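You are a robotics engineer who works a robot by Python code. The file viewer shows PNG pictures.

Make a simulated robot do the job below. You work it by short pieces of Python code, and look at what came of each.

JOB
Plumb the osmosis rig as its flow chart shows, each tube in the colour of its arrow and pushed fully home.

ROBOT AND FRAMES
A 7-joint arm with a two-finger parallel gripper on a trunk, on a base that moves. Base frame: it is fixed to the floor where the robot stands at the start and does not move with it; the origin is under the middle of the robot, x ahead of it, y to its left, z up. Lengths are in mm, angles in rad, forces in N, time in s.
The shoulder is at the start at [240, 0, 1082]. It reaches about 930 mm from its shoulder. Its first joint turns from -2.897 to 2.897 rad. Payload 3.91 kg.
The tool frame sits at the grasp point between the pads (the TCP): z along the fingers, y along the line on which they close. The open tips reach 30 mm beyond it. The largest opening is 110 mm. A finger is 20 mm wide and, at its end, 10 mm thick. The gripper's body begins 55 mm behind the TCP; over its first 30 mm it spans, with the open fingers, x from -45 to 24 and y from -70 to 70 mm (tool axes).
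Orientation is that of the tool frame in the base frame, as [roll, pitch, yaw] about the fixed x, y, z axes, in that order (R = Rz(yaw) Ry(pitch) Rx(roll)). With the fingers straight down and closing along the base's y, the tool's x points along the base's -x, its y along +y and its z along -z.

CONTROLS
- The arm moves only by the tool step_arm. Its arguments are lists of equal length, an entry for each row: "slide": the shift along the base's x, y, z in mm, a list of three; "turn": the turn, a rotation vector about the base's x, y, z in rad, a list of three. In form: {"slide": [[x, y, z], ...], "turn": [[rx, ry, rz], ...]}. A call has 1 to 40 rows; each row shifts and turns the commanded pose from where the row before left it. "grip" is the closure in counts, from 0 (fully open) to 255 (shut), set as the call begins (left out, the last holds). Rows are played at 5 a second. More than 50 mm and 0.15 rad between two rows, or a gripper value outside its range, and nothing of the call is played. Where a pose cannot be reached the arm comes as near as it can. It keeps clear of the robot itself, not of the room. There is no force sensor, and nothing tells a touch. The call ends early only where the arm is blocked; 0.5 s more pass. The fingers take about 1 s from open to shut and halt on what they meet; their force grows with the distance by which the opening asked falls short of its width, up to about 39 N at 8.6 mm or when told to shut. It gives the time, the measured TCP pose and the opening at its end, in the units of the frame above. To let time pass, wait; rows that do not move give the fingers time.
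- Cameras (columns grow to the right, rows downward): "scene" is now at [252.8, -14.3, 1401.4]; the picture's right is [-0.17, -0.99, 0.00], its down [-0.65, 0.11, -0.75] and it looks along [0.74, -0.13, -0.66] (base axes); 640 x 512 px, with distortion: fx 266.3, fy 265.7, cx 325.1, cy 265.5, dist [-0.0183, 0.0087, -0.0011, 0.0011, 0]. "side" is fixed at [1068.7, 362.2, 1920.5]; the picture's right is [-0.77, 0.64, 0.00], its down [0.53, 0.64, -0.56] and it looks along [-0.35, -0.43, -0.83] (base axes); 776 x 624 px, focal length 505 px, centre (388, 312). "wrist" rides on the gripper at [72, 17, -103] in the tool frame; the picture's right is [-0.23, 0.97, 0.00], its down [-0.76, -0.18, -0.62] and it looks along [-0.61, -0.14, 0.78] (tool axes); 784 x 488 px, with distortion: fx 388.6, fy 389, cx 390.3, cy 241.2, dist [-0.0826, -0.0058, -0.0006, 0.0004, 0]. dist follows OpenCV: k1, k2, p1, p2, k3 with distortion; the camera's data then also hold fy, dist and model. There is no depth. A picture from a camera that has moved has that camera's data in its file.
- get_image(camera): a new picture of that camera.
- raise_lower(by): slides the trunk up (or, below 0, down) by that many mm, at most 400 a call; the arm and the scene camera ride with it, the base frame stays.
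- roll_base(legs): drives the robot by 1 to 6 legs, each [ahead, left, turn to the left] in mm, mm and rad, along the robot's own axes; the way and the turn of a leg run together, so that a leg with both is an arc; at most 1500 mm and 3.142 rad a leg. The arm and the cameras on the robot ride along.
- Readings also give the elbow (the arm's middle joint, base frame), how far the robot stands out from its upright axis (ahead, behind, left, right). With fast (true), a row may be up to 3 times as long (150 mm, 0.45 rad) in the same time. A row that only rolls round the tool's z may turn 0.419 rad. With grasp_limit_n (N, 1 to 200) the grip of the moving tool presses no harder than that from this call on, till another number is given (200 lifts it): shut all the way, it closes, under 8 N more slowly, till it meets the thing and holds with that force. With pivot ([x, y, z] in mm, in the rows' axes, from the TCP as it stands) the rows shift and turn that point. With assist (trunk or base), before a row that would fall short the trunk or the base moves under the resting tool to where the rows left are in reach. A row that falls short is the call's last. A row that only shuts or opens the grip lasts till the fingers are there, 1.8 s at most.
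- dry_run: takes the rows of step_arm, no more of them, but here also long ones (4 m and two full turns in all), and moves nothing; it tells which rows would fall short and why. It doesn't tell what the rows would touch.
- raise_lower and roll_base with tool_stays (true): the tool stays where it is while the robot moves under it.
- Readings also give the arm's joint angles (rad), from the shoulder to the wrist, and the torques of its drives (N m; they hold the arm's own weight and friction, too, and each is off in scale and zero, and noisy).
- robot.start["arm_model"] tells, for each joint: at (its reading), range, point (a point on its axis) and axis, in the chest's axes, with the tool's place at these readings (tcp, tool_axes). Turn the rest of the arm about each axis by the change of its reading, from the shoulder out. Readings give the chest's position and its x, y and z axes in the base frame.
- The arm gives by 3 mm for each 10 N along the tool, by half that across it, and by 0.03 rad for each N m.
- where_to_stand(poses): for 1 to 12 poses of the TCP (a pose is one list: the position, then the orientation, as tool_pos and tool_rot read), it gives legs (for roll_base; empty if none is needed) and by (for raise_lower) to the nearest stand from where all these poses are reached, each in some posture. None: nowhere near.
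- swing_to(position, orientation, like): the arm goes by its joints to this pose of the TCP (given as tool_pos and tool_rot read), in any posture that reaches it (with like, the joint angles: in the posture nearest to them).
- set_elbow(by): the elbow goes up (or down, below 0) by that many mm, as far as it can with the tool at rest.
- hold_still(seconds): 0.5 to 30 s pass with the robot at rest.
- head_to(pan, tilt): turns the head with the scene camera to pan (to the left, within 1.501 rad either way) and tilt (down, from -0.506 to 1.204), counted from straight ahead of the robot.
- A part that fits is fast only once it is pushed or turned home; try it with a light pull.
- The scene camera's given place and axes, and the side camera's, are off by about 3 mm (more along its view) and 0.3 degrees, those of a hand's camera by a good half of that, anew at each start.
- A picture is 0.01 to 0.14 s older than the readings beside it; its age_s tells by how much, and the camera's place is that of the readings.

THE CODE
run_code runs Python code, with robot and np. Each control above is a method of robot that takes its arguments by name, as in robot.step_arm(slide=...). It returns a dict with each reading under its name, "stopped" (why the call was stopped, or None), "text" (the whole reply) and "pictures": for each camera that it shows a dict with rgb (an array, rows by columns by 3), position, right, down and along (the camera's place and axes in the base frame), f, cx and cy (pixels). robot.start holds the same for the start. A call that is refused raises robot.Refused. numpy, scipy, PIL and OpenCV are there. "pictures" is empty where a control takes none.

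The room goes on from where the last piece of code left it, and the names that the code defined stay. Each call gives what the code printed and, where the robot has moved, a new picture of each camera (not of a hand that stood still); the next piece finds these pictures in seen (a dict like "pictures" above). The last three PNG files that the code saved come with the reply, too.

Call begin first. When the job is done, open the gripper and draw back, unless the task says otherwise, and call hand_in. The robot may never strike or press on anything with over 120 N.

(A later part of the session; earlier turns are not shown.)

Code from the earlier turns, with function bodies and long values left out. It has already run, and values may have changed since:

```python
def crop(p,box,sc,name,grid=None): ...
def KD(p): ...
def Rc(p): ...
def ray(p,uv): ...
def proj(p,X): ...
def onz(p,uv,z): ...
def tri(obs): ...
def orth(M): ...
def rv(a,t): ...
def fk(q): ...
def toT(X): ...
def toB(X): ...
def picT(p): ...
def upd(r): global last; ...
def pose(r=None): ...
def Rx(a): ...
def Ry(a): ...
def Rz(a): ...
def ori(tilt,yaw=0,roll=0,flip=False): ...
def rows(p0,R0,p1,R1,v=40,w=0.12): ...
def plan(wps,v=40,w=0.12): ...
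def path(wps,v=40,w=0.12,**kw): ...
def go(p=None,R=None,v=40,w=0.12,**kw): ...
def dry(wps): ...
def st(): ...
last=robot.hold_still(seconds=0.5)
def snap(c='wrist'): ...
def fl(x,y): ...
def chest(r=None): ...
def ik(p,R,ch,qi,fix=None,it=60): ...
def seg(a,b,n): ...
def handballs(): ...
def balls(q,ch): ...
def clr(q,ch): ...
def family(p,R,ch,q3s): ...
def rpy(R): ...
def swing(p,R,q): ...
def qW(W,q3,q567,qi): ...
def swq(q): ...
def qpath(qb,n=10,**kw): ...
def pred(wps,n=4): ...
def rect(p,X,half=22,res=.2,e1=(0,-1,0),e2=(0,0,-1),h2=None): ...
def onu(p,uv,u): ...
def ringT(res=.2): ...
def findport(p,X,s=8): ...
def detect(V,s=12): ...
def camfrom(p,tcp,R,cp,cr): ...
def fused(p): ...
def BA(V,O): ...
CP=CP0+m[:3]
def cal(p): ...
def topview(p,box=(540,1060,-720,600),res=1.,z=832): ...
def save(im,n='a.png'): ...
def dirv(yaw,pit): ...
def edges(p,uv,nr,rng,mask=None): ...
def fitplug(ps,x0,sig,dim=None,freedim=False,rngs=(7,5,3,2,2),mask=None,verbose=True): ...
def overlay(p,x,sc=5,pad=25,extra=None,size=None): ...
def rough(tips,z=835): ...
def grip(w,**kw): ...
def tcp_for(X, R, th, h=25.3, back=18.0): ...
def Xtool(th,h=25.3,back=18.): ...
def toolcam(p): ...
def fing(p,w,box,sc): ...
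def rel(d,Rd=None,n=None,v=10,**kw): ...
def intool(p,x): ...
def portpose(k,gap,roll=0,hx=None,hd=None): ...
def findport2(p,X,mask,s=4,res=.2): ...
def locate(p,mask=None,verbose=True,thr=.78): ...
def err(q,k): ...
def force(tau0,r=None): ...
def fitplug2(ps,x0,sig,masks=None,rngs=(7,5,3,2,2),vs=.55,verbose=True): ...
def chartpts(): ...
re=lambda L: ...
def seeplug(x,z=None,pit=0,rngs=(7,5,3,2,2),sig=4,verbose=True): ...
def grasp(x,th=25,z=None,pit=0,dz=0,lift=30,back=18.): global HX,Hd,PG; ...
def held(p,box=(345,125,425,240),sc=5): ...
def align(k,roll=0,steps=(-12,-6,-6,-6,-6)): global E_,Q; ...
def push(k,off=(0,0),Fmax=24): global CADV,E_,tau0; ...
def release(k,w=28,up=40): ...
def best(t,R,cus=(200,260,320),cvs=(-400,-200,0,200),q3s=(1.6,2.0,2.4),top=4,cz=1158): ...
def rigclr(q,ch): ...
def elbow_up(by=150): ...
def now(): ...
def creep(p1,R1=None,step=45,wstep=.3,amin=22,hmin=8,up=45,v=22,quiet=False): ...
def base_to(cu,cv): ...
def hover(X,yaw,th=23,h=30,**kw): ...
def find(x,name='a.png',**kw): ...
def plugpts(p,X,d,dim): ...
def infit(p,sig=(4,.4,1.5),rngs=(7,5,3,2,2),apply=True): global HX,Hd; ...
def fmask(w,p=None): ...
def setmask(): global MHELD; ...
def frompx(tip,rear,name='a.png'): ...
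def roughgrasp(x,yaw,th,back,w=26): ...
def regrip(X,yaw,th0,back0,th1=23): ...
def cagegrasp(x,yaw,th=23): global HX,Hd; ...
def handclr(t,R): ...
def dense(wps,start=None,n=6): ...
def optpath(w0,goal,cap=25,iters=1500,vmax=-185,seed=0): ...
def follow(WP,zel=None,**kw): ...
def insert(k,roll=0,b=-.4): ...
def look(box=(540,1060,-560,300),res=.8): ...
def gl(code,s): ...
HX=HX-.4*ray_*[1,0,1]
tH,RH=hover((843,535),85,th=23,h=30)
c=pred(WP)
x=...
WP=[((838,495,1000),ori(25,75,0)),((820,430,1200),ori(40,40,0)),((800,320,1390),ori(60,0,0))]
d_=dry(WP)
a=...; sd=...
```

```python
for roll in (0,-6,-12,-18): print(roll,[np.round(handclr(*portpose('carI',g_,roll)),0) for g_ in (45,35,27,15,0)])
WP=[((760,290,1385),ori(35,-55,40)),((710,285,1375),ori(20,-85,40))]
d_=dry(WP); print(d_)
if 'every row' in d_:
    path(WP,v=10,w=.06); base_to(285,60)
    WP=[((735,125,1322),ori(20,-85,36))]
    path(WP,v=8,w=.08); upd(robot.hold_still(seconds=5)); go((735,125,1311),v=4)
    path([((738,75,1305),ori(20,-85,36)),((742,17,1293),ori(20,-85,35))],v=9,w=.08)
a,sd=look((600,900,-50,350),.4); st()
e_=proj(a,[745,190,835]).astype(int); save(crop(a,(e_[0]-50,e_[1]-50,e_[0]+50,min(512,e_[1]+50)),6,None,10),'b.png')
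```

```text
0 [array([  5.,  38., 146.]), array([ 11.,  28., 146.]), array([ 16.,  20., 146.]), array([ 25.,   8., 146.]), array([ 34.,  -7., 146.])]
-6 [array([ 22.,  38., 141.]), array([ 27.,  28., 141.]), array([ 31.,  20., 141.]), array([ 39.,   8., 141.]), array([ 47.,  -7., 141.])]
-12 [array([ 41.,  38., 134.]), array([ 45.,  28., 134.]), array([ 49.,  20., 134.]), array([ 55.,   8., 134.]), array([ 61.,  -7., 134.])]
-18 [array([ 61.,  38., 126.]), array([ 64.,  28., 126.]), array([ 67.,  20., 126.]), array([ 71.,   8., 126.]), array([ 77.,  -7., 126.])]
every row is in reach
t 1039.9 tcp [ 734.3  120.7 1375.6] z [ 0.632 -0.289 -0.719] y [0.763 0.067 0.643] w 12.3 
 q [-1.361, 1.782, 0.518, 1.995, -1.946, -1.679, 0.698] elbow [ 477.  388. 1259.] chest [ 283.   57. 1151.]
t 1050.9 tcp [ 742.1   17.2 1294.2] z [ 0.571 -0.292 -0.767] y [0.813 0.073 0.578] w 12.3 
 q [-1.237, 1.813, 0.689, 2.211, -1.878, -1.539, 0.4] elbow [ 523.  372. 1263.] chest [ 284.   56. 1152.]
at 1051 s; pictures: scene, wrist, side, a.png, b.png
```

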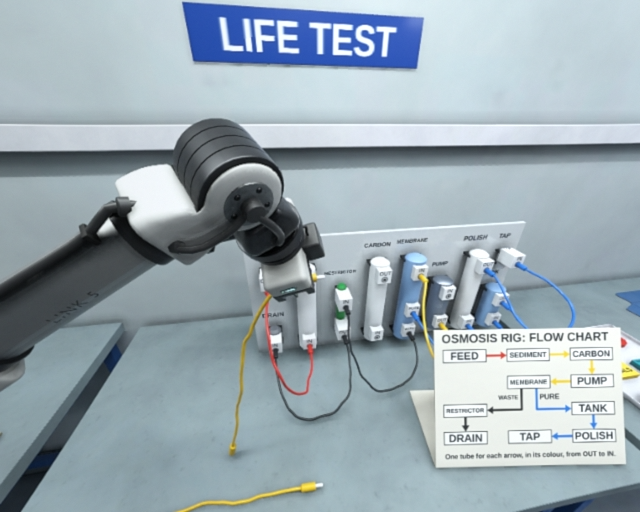

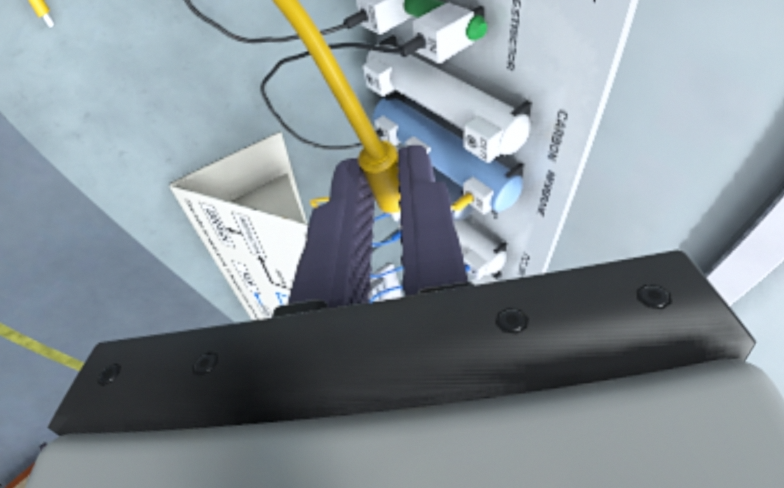

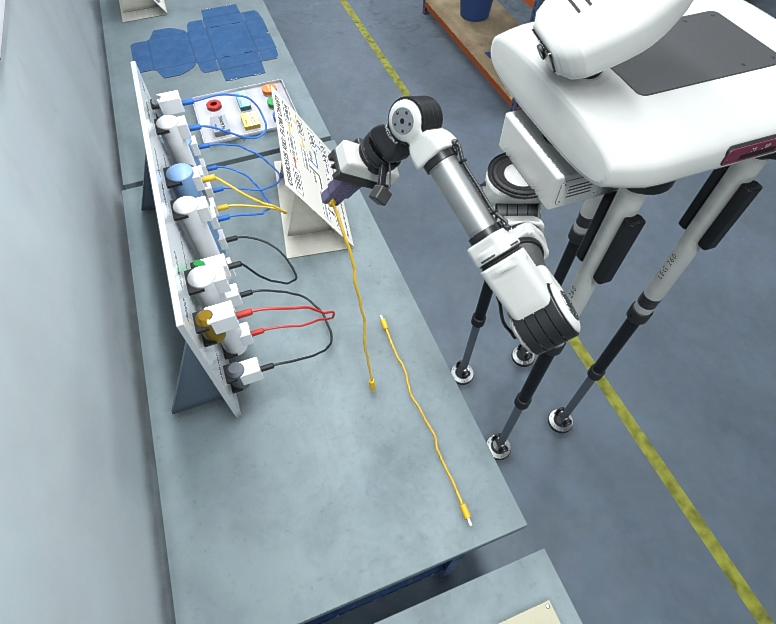

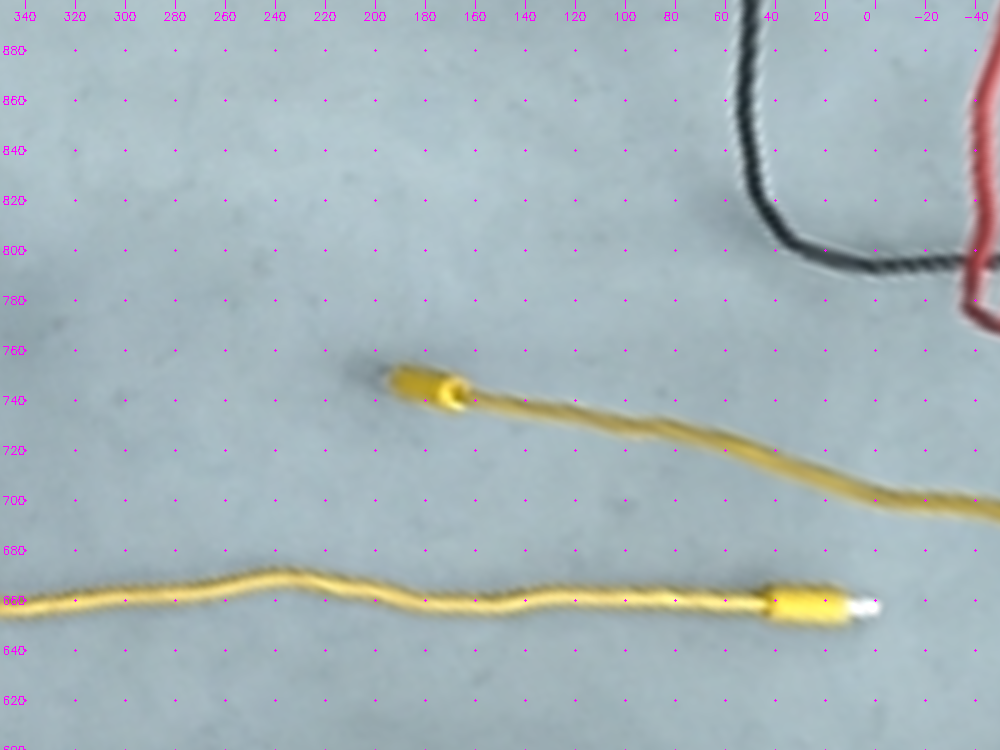

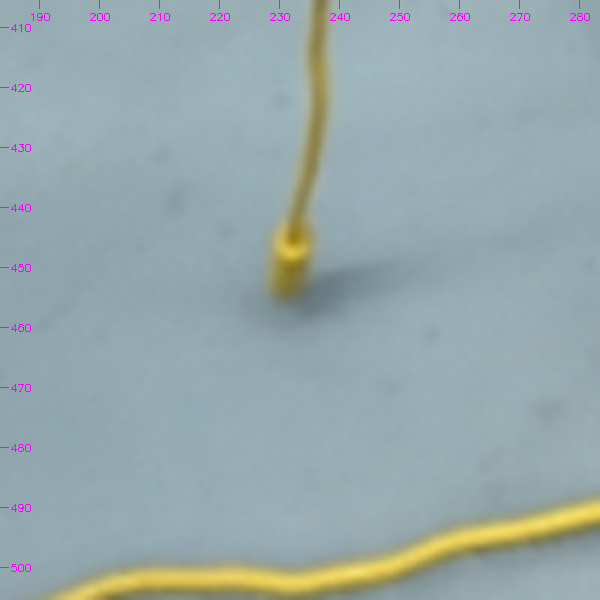

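```python
WP=[((745,-35,1264),ori(20,-85,28)),((755,-95,1175),ori(20,-85,10)),((775,-135,1065),ori(22,-78,0))]
d_=dry(WP); print(pred(WP),d_)
if 'every row' in d_: path(WP,v=13,w=.08)
a,sd=look((560,1000,-300,350),.6); st(); print(now())
g=portpose('carI',35,-9)
WP=[((845,-170,1000),ori(23,-50,-8)),((895,-205,955),ori(23,-18,-10)),g]
print(pred(WP),[np.round(handclr(*d)) for d in dense(WP,n=3)])
```

```text
pred [ 745.  -35. 1264.] [-0.88  1.66  0.69  2.2  -1.75 -1.81  0.18] [423. 315.]
pred [ 755.  -95. 1175.] [-0.6   1.4   0.79  2.16 -1.67 -1.97  0.01] [319. 215.]
pred [ 775. -135. 1065.] [-0.51  1.08  0.9   2.15 -1.4  -1.99 -0.04] [214. 121.]
[213.507 120.817] every row is in reach
t 1056.2 tcp [ 774.9 -134.6 1065.2] z [ 0.074 -0.371 -0.926] y [ 0.98   0.201 -0.002] w 12.3 
 q [-0.819, 1.728, 1.363, 2.147, -1.817, -1.269, -0.002] elbow [ 656.  284. 1218.] chest [ 284.   55. 1152.]
[213.738 120.751 134.906]
pred [ 845. -170. 1000.] [-0.65  1.4   1.36  1.98 -1.44 -1.41 -0.47] [146.  51.]
pred [ 895. -205.  955.] [-0.49  1.27  1.36  1.85 -1.08 -1.49 -1.01] [77. 46.]
pred [ 921. -219.  925.] [-0.37  1.21  1.36  1.74 -0.9  -1.56 -1.29] [36. 41.]
[35.698 41.286] [array([ 96., 117., 262.]), array([ 68.,  95., 237.]), array([ 51.,  75., 213.]), array([ 46.,  67., 197.]), array([ 49.,  60., 182.]), array([ 52.,  54., 166.]), array([ 56.,  47., 157.]), array([ 49.,  37., 147.]), array([ 36.,  28., 137.])]
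at 1056 s; pictures: scene, wrist, side, a.png
```

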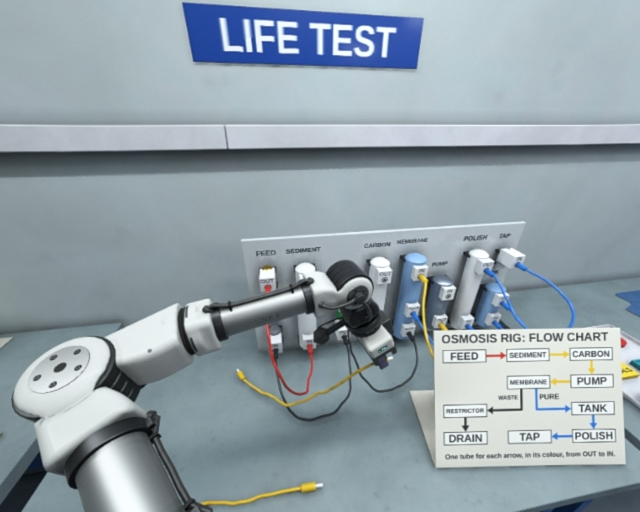

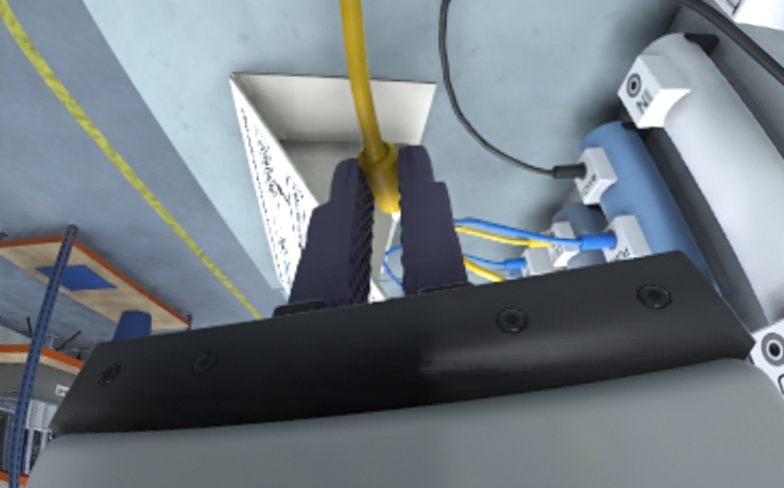

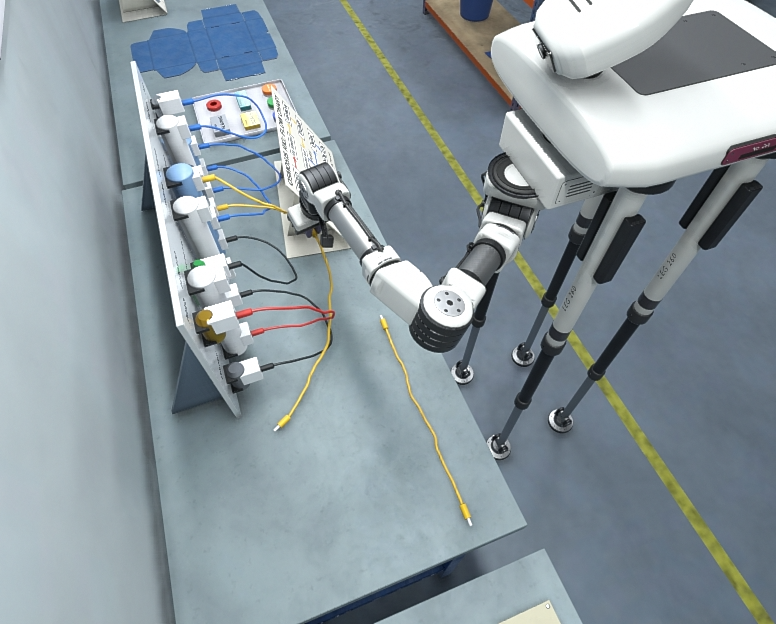

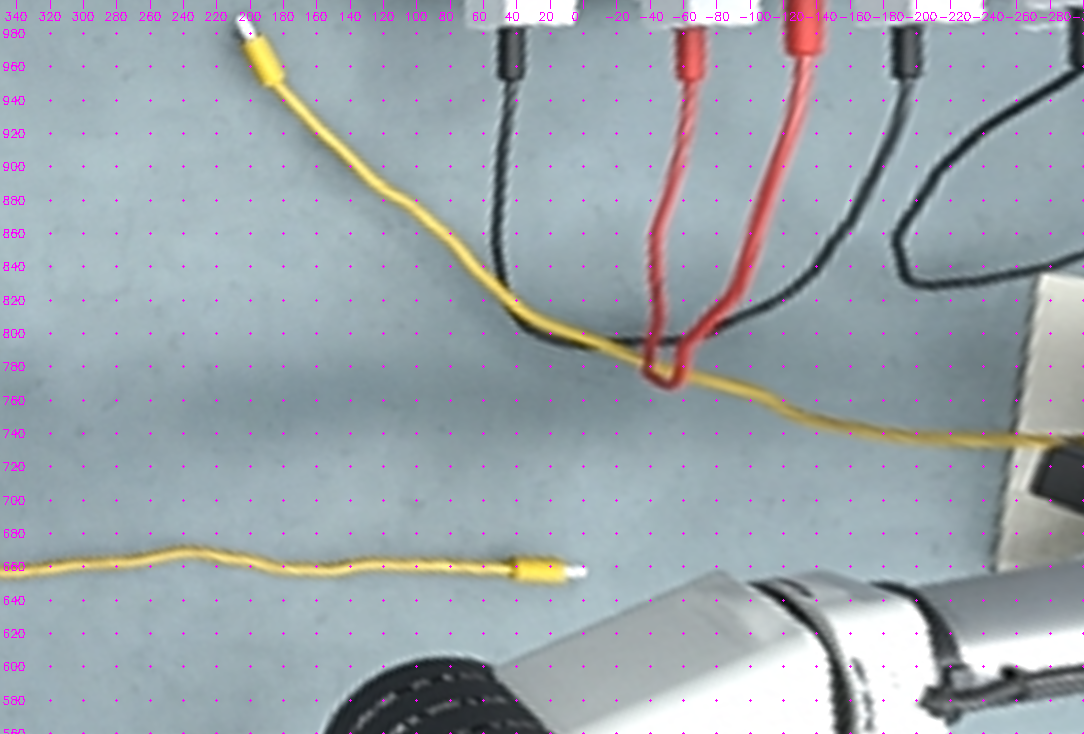

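```python
WP=[((680,-135,1080),ori(22,-80,15)),((660,-40,1150),ori(22,-85,22))]
d_=dry(WP); print(pred(WP),d_)
if 'every row' in d_: path(WP,v=13,w=.08)
a,sd=look((560,1000,-300,350),.6); st(); print(now())
```

```text
pred [ 680. -135. 1080.] [-0.99  2.16  1.29  2.52 -1.77 -0.92 -0.27] [222. 128.]
no ik [ 670.   -87.5 1115. ]
None would fall short: row 2 (row 2: joint 4 at its end (1 is at the shoulder); short by 69.0 mm and 0.087 rad; the last pose is in reach with the trunk moved by -50.0 mm; with assist the robot looks for a place from which the rows are in reach)
t 1056.2 tcp [ 774.9 -134.6 1065.2] z [ 0.074 -0.371 -0.926] y [ 0.98   0.201 -0.002] w 12.3 
 q [-0.819, 1.728, 1.363, 2.147, -1.817, -1.269, -0.002] elbow [ 656.  284. 1218.] chest [ 284.   55. 1152.]
[213.738 120.751 134.906]
at 1059 s; pictures: scene, wrist, side, a.png
```

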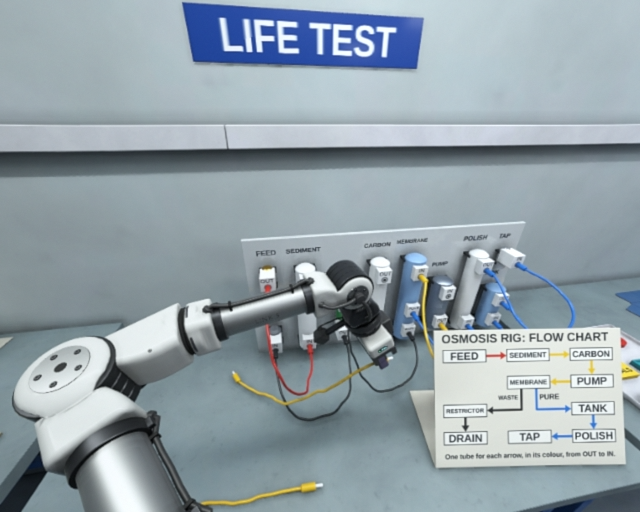

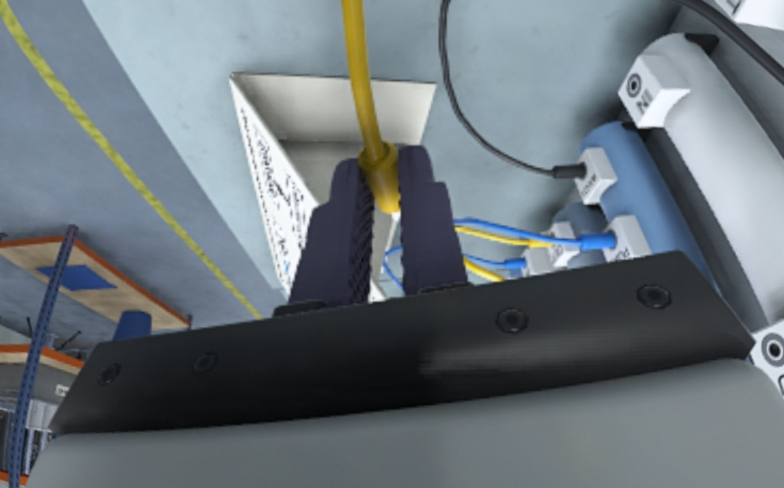

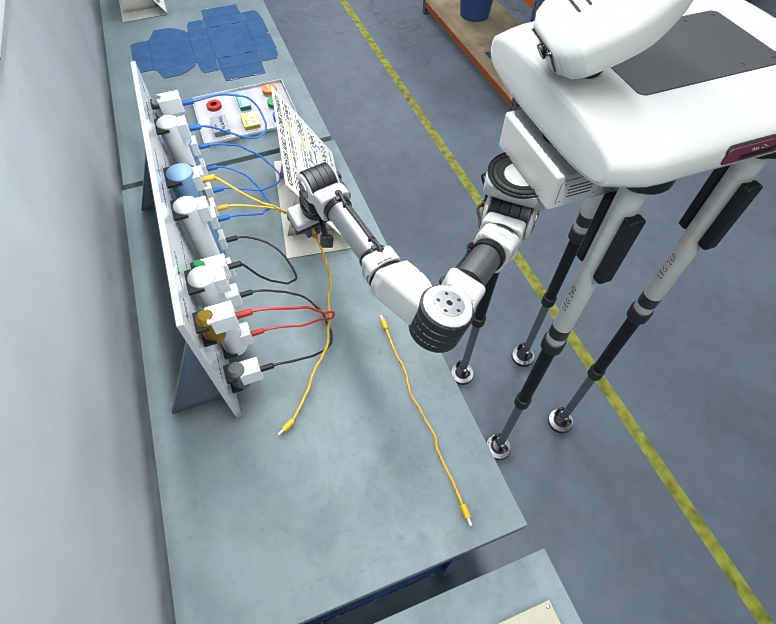

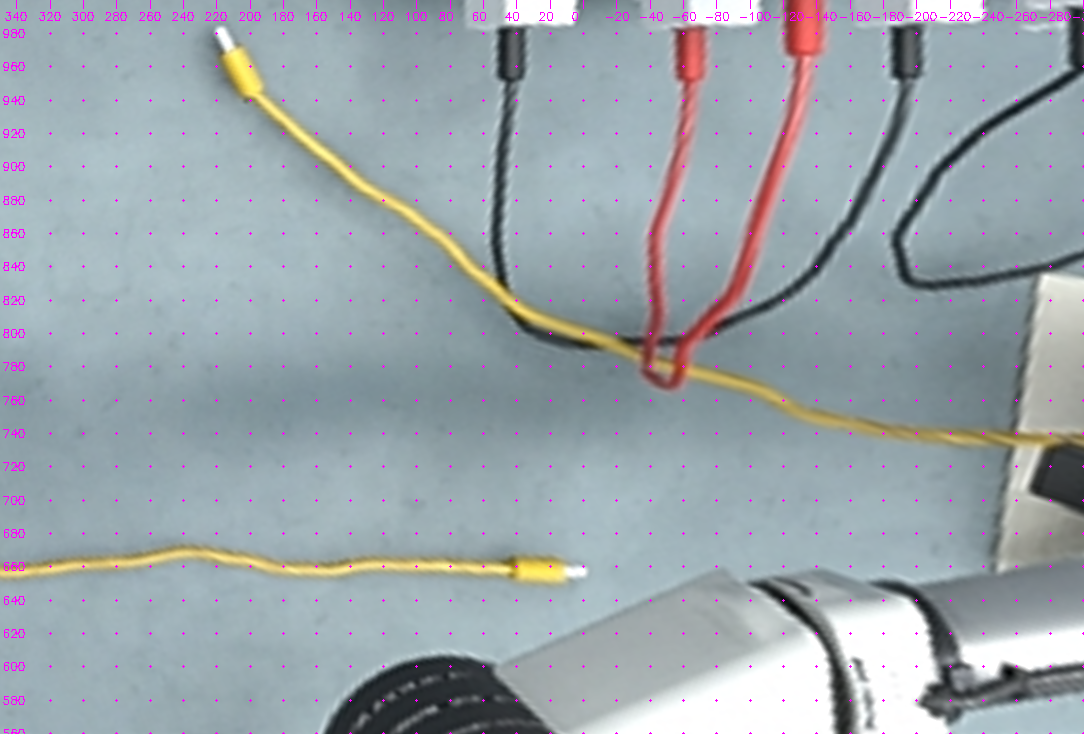

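```python
base_to(160,70)
a,sd=look((560,1000,-300,350),.6); st(); print(now())
WP=[((650,-20,1180),ori(22,-85,20)),((660,100,1300),ori(20,-85,35)),((640,200,1365),ori(20,-85,38))]
d_=dry(WP); print(pred(WP),d_)
```

```text
t 1061.1 tcp [ 646.4 -120.8 1065. ] z [ 0.075 -0.371 -0.926] y [0.981 0.196 0.   ] w 12.3 
 q [-0.817, 1.728, 1.365, 2.145, -1.815, -1.269, -0.002] elbow [ 529.  301. 1217.] chest [ 155.   72. 1153.]
t 1061.1 tcp [ 646.4 -120.8 1065. ] z [ 0.075 -0.371 -0.926] y [0.981 0.196 0.   ] w 12.3 
 q [-0.817, 1.728, 1.365, 2.145, -1.815, -1.269, -0.002] elbow [ 529.  301. 1217.] chest [ 155.   72. 1153.]
[270.565 172.194 263.231]
pred [ 650.  -20. 1180.] [-1.3   2.12  1.16  2.22 -2.1  -1.03  0.47] [307. 204.]
pred [ 660.  100. 1300.] [-1.56  2.02  0.89  2.07 -2.1  -1.21  0.78] [455. 349.]
pred [ 640.  200. 1365.] [-1.87  2.14  0.89  1.86 -2.42 -1.2   1.23] [540. 492.]
[307.137 203.527] every row is in reach
at 1064 s; pictures: scene, wrist, side, a.png
```

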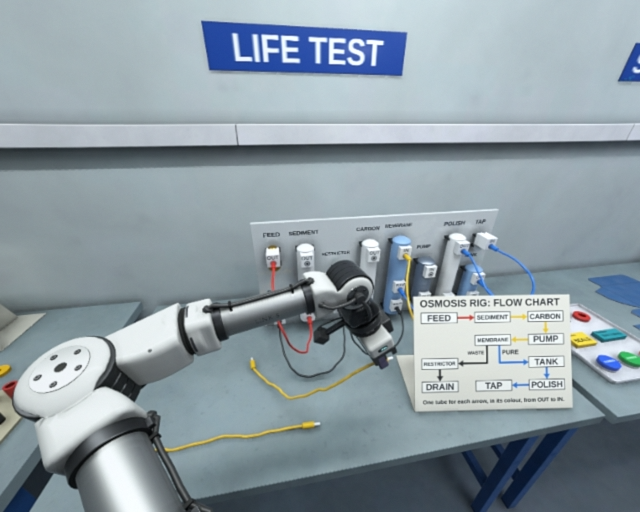

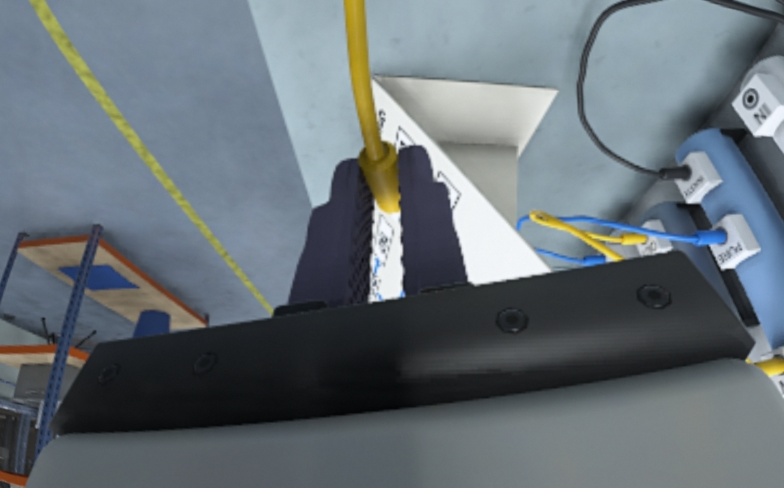

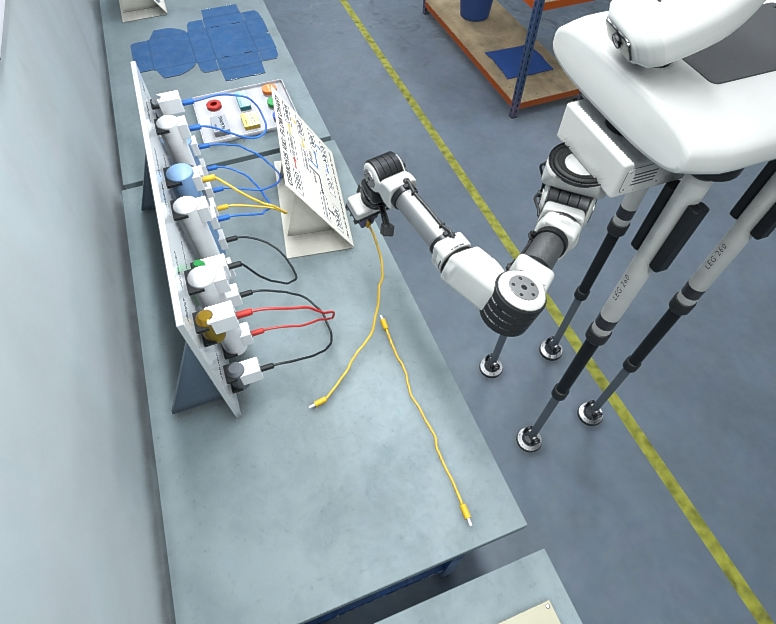

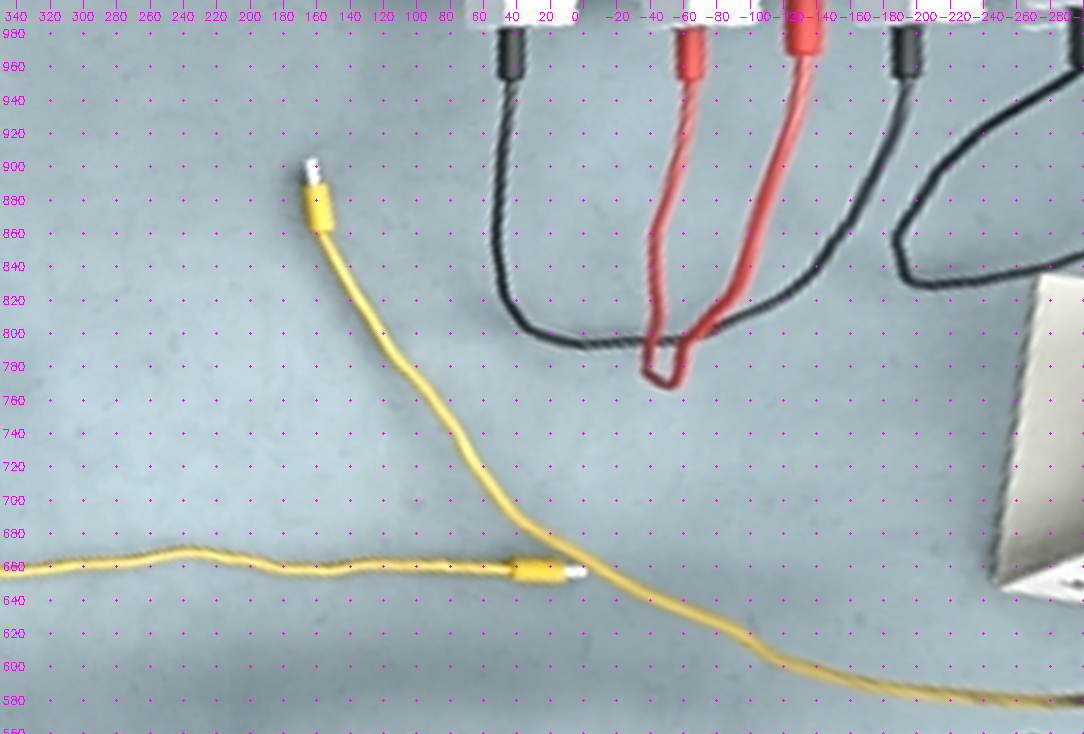

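```python
path(WP,v=13,w=.08); base_to(260,130)
WP=[((728,275,1322),ori(20,-85,36))]
d_=dry(WP); print(d_)
if 'every row' in d_:
    path(WP,v=8,w=.08); upd(robot.hold_still(seconds=6)); go((728,275,1311),v=4)
    path([((729,225,1305),ori(20,-85,36)),((730,165,1293),ori(20,-85,35)),((730,90,1264),ori(20,-85,30)),((732,-10,1175),ori(20,-85,20))],v=9,w=.08)
a,sd=look((560,1000,-200,450),.6); st()
```

```text
t 1074.2 tcp [ 743.5  258.8 1365.5] z [ 0.607 -0.294 -0.739] y [0.784 0.069 0.617] w 12.3 
 q [-1.422, 1.752, 0.614, 1.852, -1.941, -1.669, 0.909] elbow [ 436.  469. 1242.] chest [ 260.  130. 1150.]
every row is in reach
t 1091.4 tcp [ 733.9  -11.4 1174.2] z [ 0.352 -0.314 -0.881] y [0.935 0.085 0.344] w 12.3 
 q [-1.018, 1.892, 1.065, 2.255, -1.841, -1.339, 0.143] elbow [ 568.  395. 1283.] chest [ 260.  131. 1150.]
at 1092 s; pictures: scene, wrist, side, a.png
```

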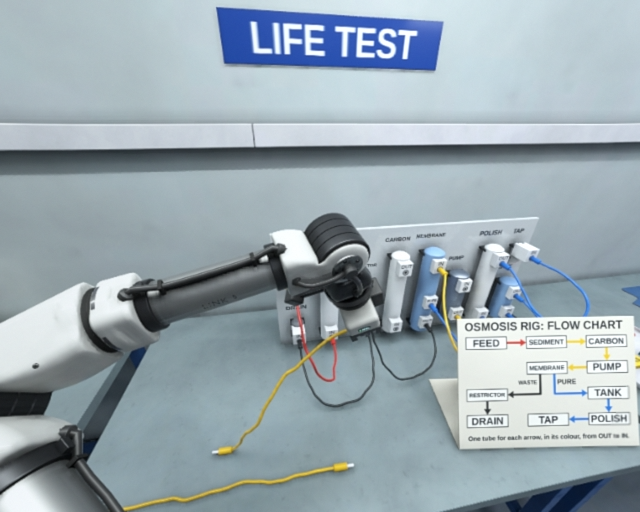

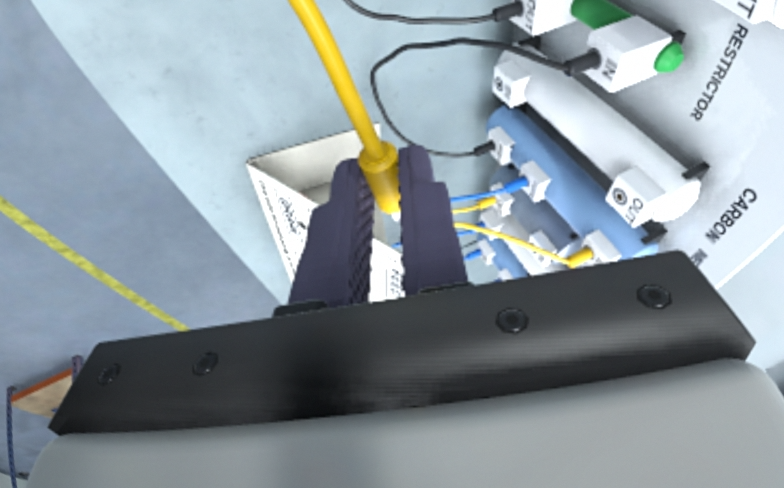

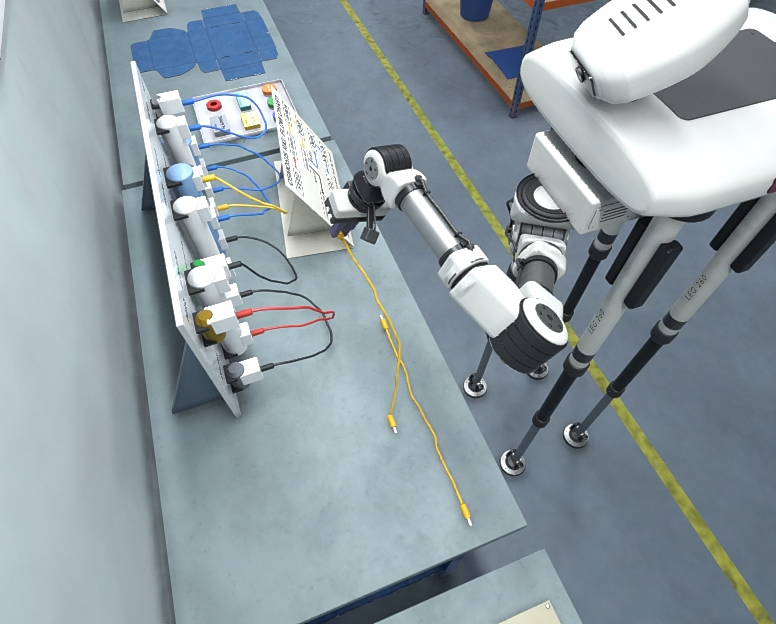

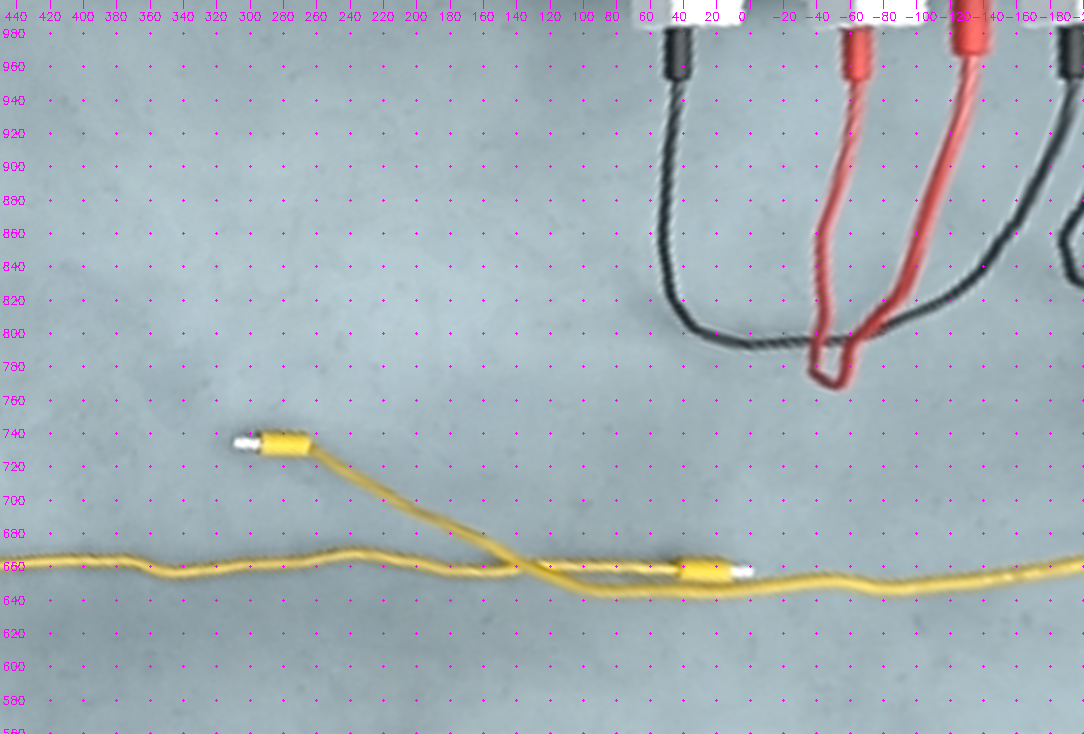

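```python
WP=[((745,-105,1070),ori(22,-82,5)),((790,-155,1000),ori(23,-68,-4))]
d_=dry(WP); print(pred(WP),d_,[np.round(handclr(*d)) for d in dense(WP,n=3)])
if 'every row' in d_: path(WP,v=10,w=.08)
a,sd=look((560,1000,-300,350),.6); st(); print(now())
g=portpose('carI',35,-9)
WP=[((850,-185,975),ori(23,-45,-9)),((895,-208,950),ori(23,-18,-10)),g]
print(pred(WP),[np.round(handclr(*d)) for d in dense(WP,n=3)])
```

```text
pred [ 745. -105. 1070.] [-0.52  1.28  1.06  2.14 -1.45 -1.77 -0.07] [247. 155.]
pred [ 790. -155. 1000.] [-0.37  1.07  1.06  1.95 -1.21 -1.77 -0.18] [162.  80.]
[162.241  80.044] every row is in reach [array([241., 241., 346.]), array([198., 188., 317.]), array([155., 176., 287.]), array([133., 158., 266.]), array([108., 141., 243.]), array([ 80., 124., 217.])]
t 1100.0 tcp [ 791.9 -156.1 1001.8] z [ 0.08  -0.385 -0.919] y [ 0.926  0.37  -0.074] w 12.3 
 q [-0.539, 1.733, 1.574, 1.943, -1.698, -1.103, -0.248] elbow [ 686.  275. 1207.] chest [ 260.  130. 1148.]
[162.284  79.513 116.329]
pred [ 850. -185.  975.] [-0.42  1.61  1.57  1.77 -1.51 -1.14 -0.63] [121.  41.]
pred [ 895. -208.  950.] [-0.29  1.54  1.57  1.63 -1.27 -1.23 -1.12] [73. 44.]
pred [ 921. -219.  925.] [-0.18  1.49  1.57  1.49 -1.12 -1.33 -1.41] [36. 41.]
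[35.7   41.212] [array([ 59., 104., 208.]), array([ 45.,  88., 198.]), array([ 41.,  73., 187.]), array([ 46.,  66., 178.]), array([ 48.,  59., 170.]), array([ 51.,  54., 161.]), array([ 57.,  47., 153.]), array([ 47.,  37., 145.]), array([ 36.,  28., 137.])]
at 1100 s; pictures: scene, wrist, side, a.png
```

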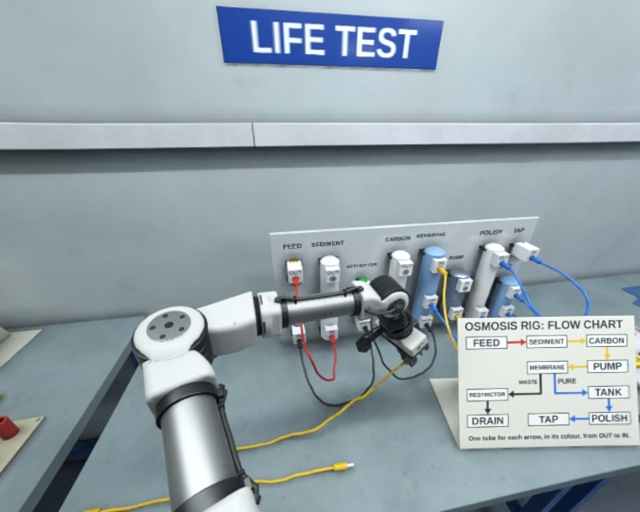

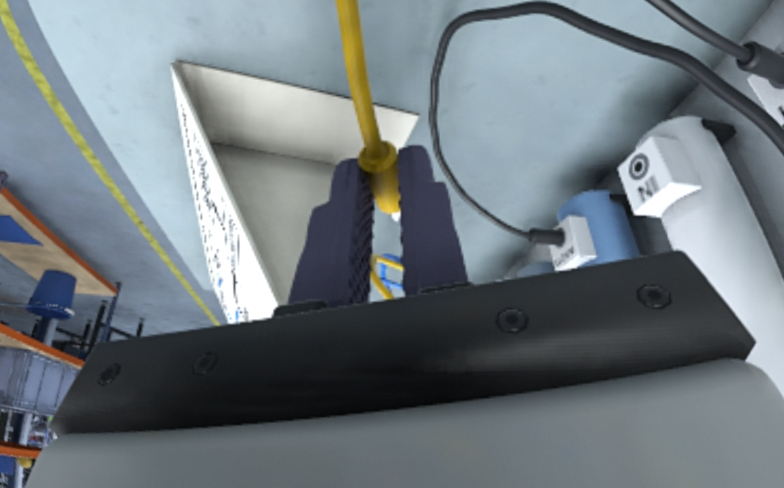

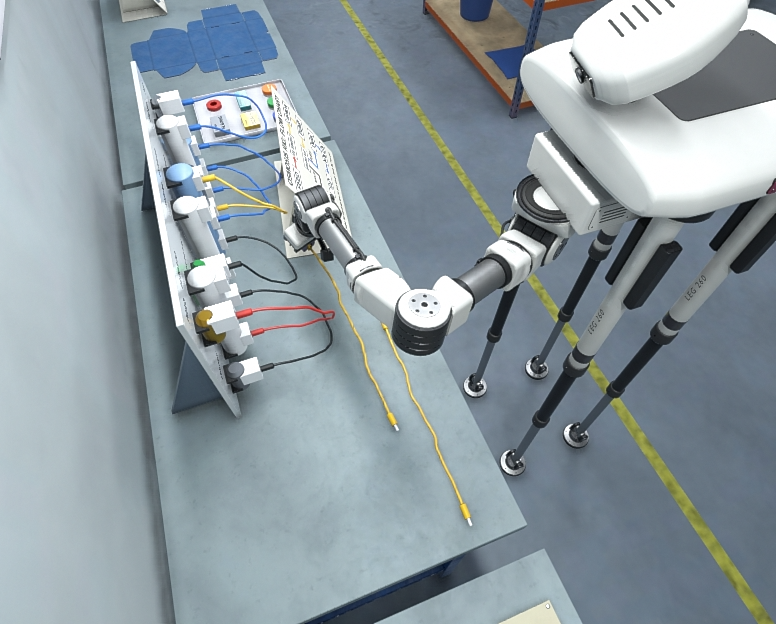

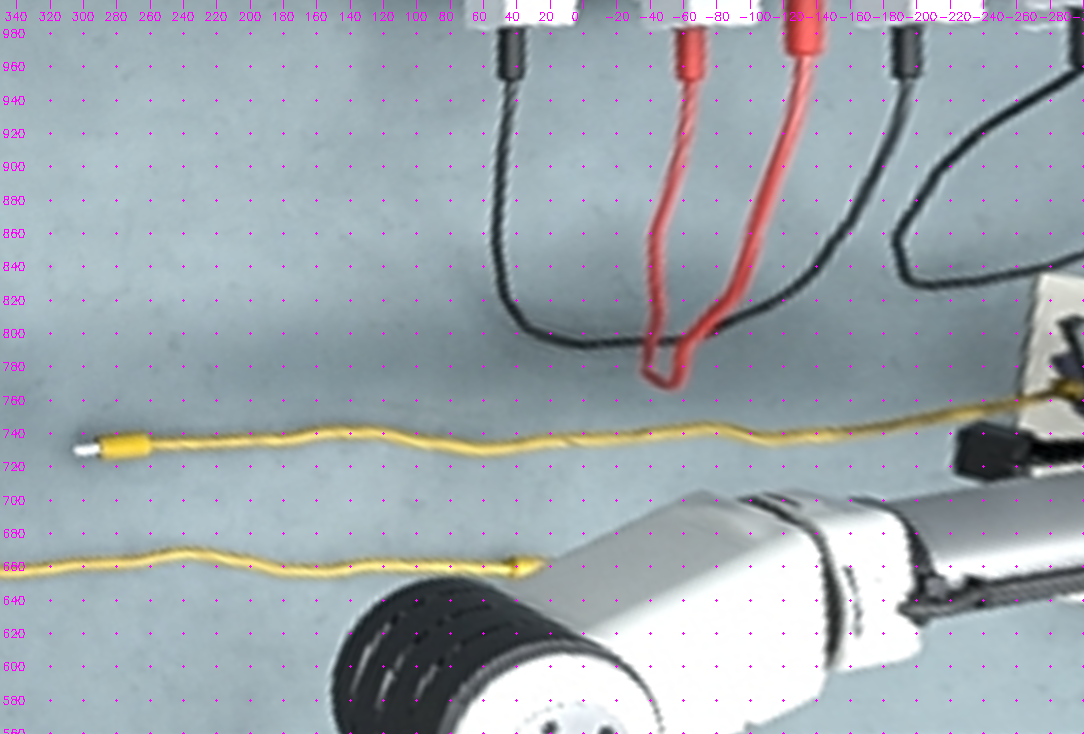

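```python
ok=follow(WP,quiet=True)
a,sd=look((560,1000,-300,350),.6); st(); print(now())
q=locate(cal(snap()),verbose=True); print(err(q,'carI')); infit(q,apply=False); save(held(q),'h.png')
```

```text
t 1108.7 tcp [ 922.2 -219.4  924.4] z [ 0.39  -0.141 -0.91 ] y [-0.004  0.988 -0.155] w 12.3 
 q [-0.15, 1.695, 1.81, 1.478, -1.333, -1.124, -1.48] elbow [ 717.  142. 1187.] chest [ 260.  130. 1150.]
[35.292 40.552 40.543]
 loc [('pumI', np.float64(0.97), np.float64(0.4), [0.8, 0.2]), ('carI', np.float64(0.99), np.float64(0.3), [0.4, 0.7])] corr [-0.4 -0.3 -0.4 -0.4  0.2  0. ] res 0.4
(array([-19.408,  -0.474,  -0.949]), array([ 0.191, -0.112]))
infit slide,lift,pitch,y [-0.65 -0.08 -1.74 -0.02] n [10, 6, 5, 2, 4] med 0.42
at 1109 s; pictures: scene, wrist, side, a.png, h.png
```

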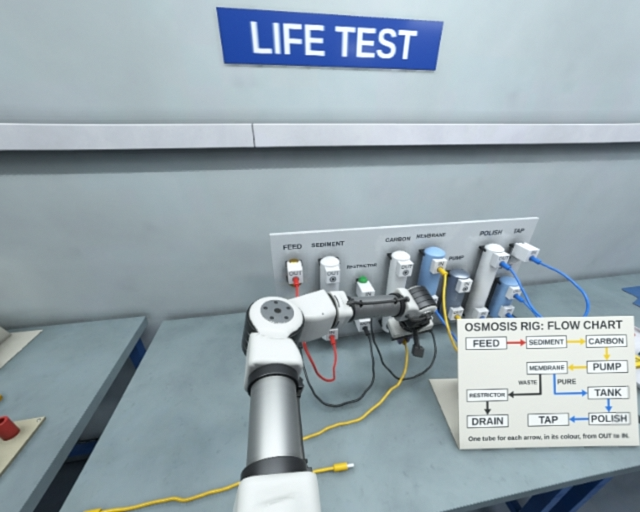

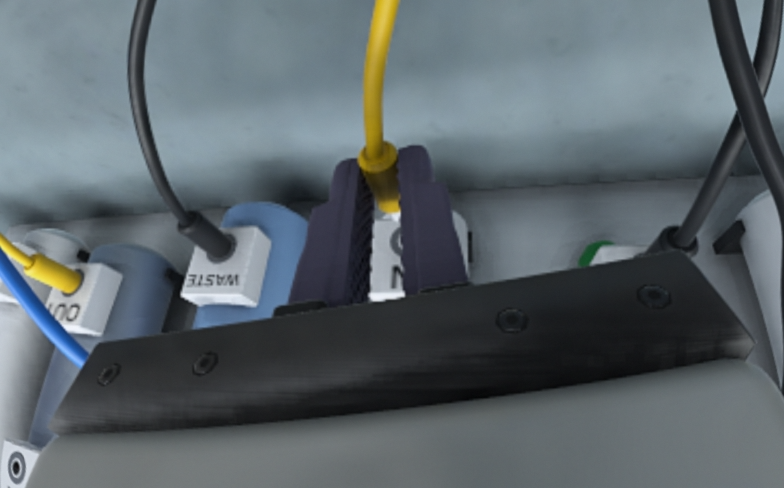

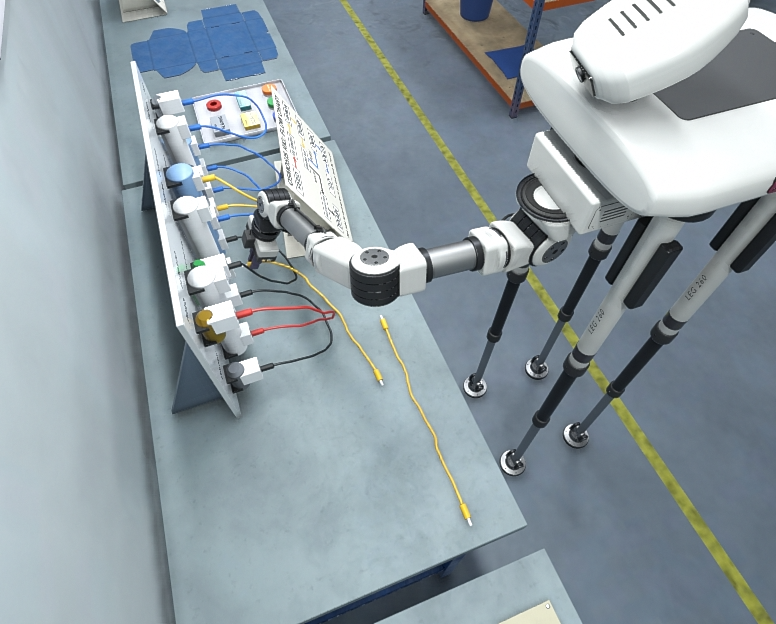

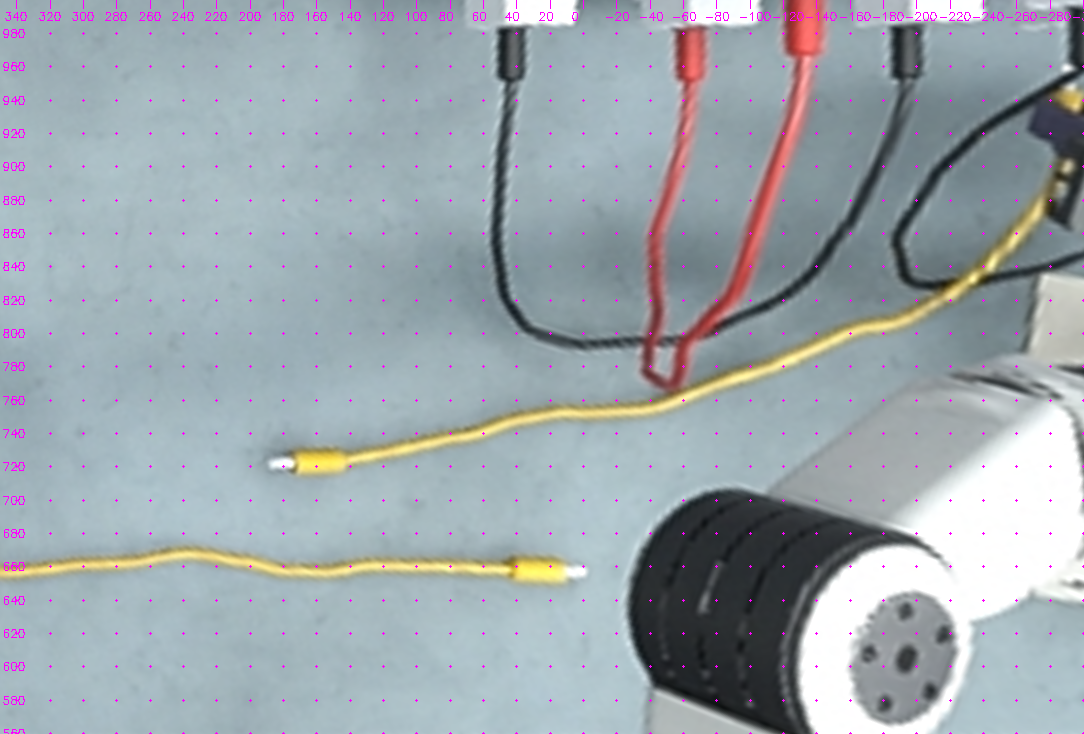

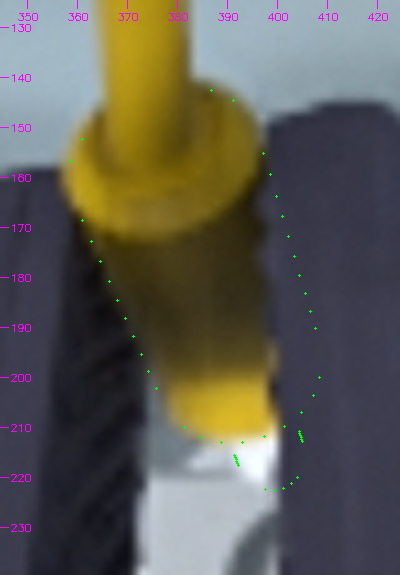

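```python
ray_=(HX-CP)/np.linalg.norm(HX-CP); HX=HX-.4*ray_*[1,0,1]
print(insert('carI',-9)); st()
```

```text
e [-10.88   0.55  -1.27] [ 0.13 -0.11]
 loc [('carI', np.float64(0.99), np.float64(0.3), [-0.1, 0.6])] corr [-0.2  0.2 -0.5  0.   0.1  0. ] res 0.2
  e [-7.02 -0.    0.32] [-0.    0.33]
[42.137 45.149 29.297]
  cmd 5.0 e [4.2 0.8 0.3] [0.2 0.3] F [ 1.5 -0.8 -0.5] w 12.3
  cmd 14.0 e [11.  -0.1  1.6] [ 0.2 -0.1] F [ 7.7 -4.3 -0.9] w 12.3
  cmd 21.0 e [16.3  0.   0.9] [ 0.2 -0.2] F [11.3 -5.1 -2.3] w 12.3
  cmd 24.0 e [16.4 -0.   0.8] [ 0.1 -0.6] F [19.3 -8.1 -2.4] w 12.3
  cmd 27.0 e [16.3  0.2  1.2] [ 0.1 -0.9] F [ 26.3 -11.1  -0.8] w 12.3
depth 16.250488336757716
  cmd 13.8 e [16.6  0.1  0.9] [0.2 0.5] F [-4.  -0.8  0.5] w 12.3
  cmd 16.3 e [16.5  0.1  0.9] [0.2 0.4] F [ 0.7 -3.4 -0.8] w 12.3
OK
[62.254 49.098 24.953]
True
t 1120.4 tcp [ 938.6 -213.   963.6] z [ 0.397 -0.142 -0.907] y [-0.002  0.988 -0.155] w 28.4 
 q [-0.162, 1.745, 1.766, 1.445, -1.395, -1.157, -1.412] elbow [ 717.  145. 1204.] chest [ 261.  130. 1147.]
at 1120 s; pictures: scene, wrist, side, al.png, p.png, r.png
```

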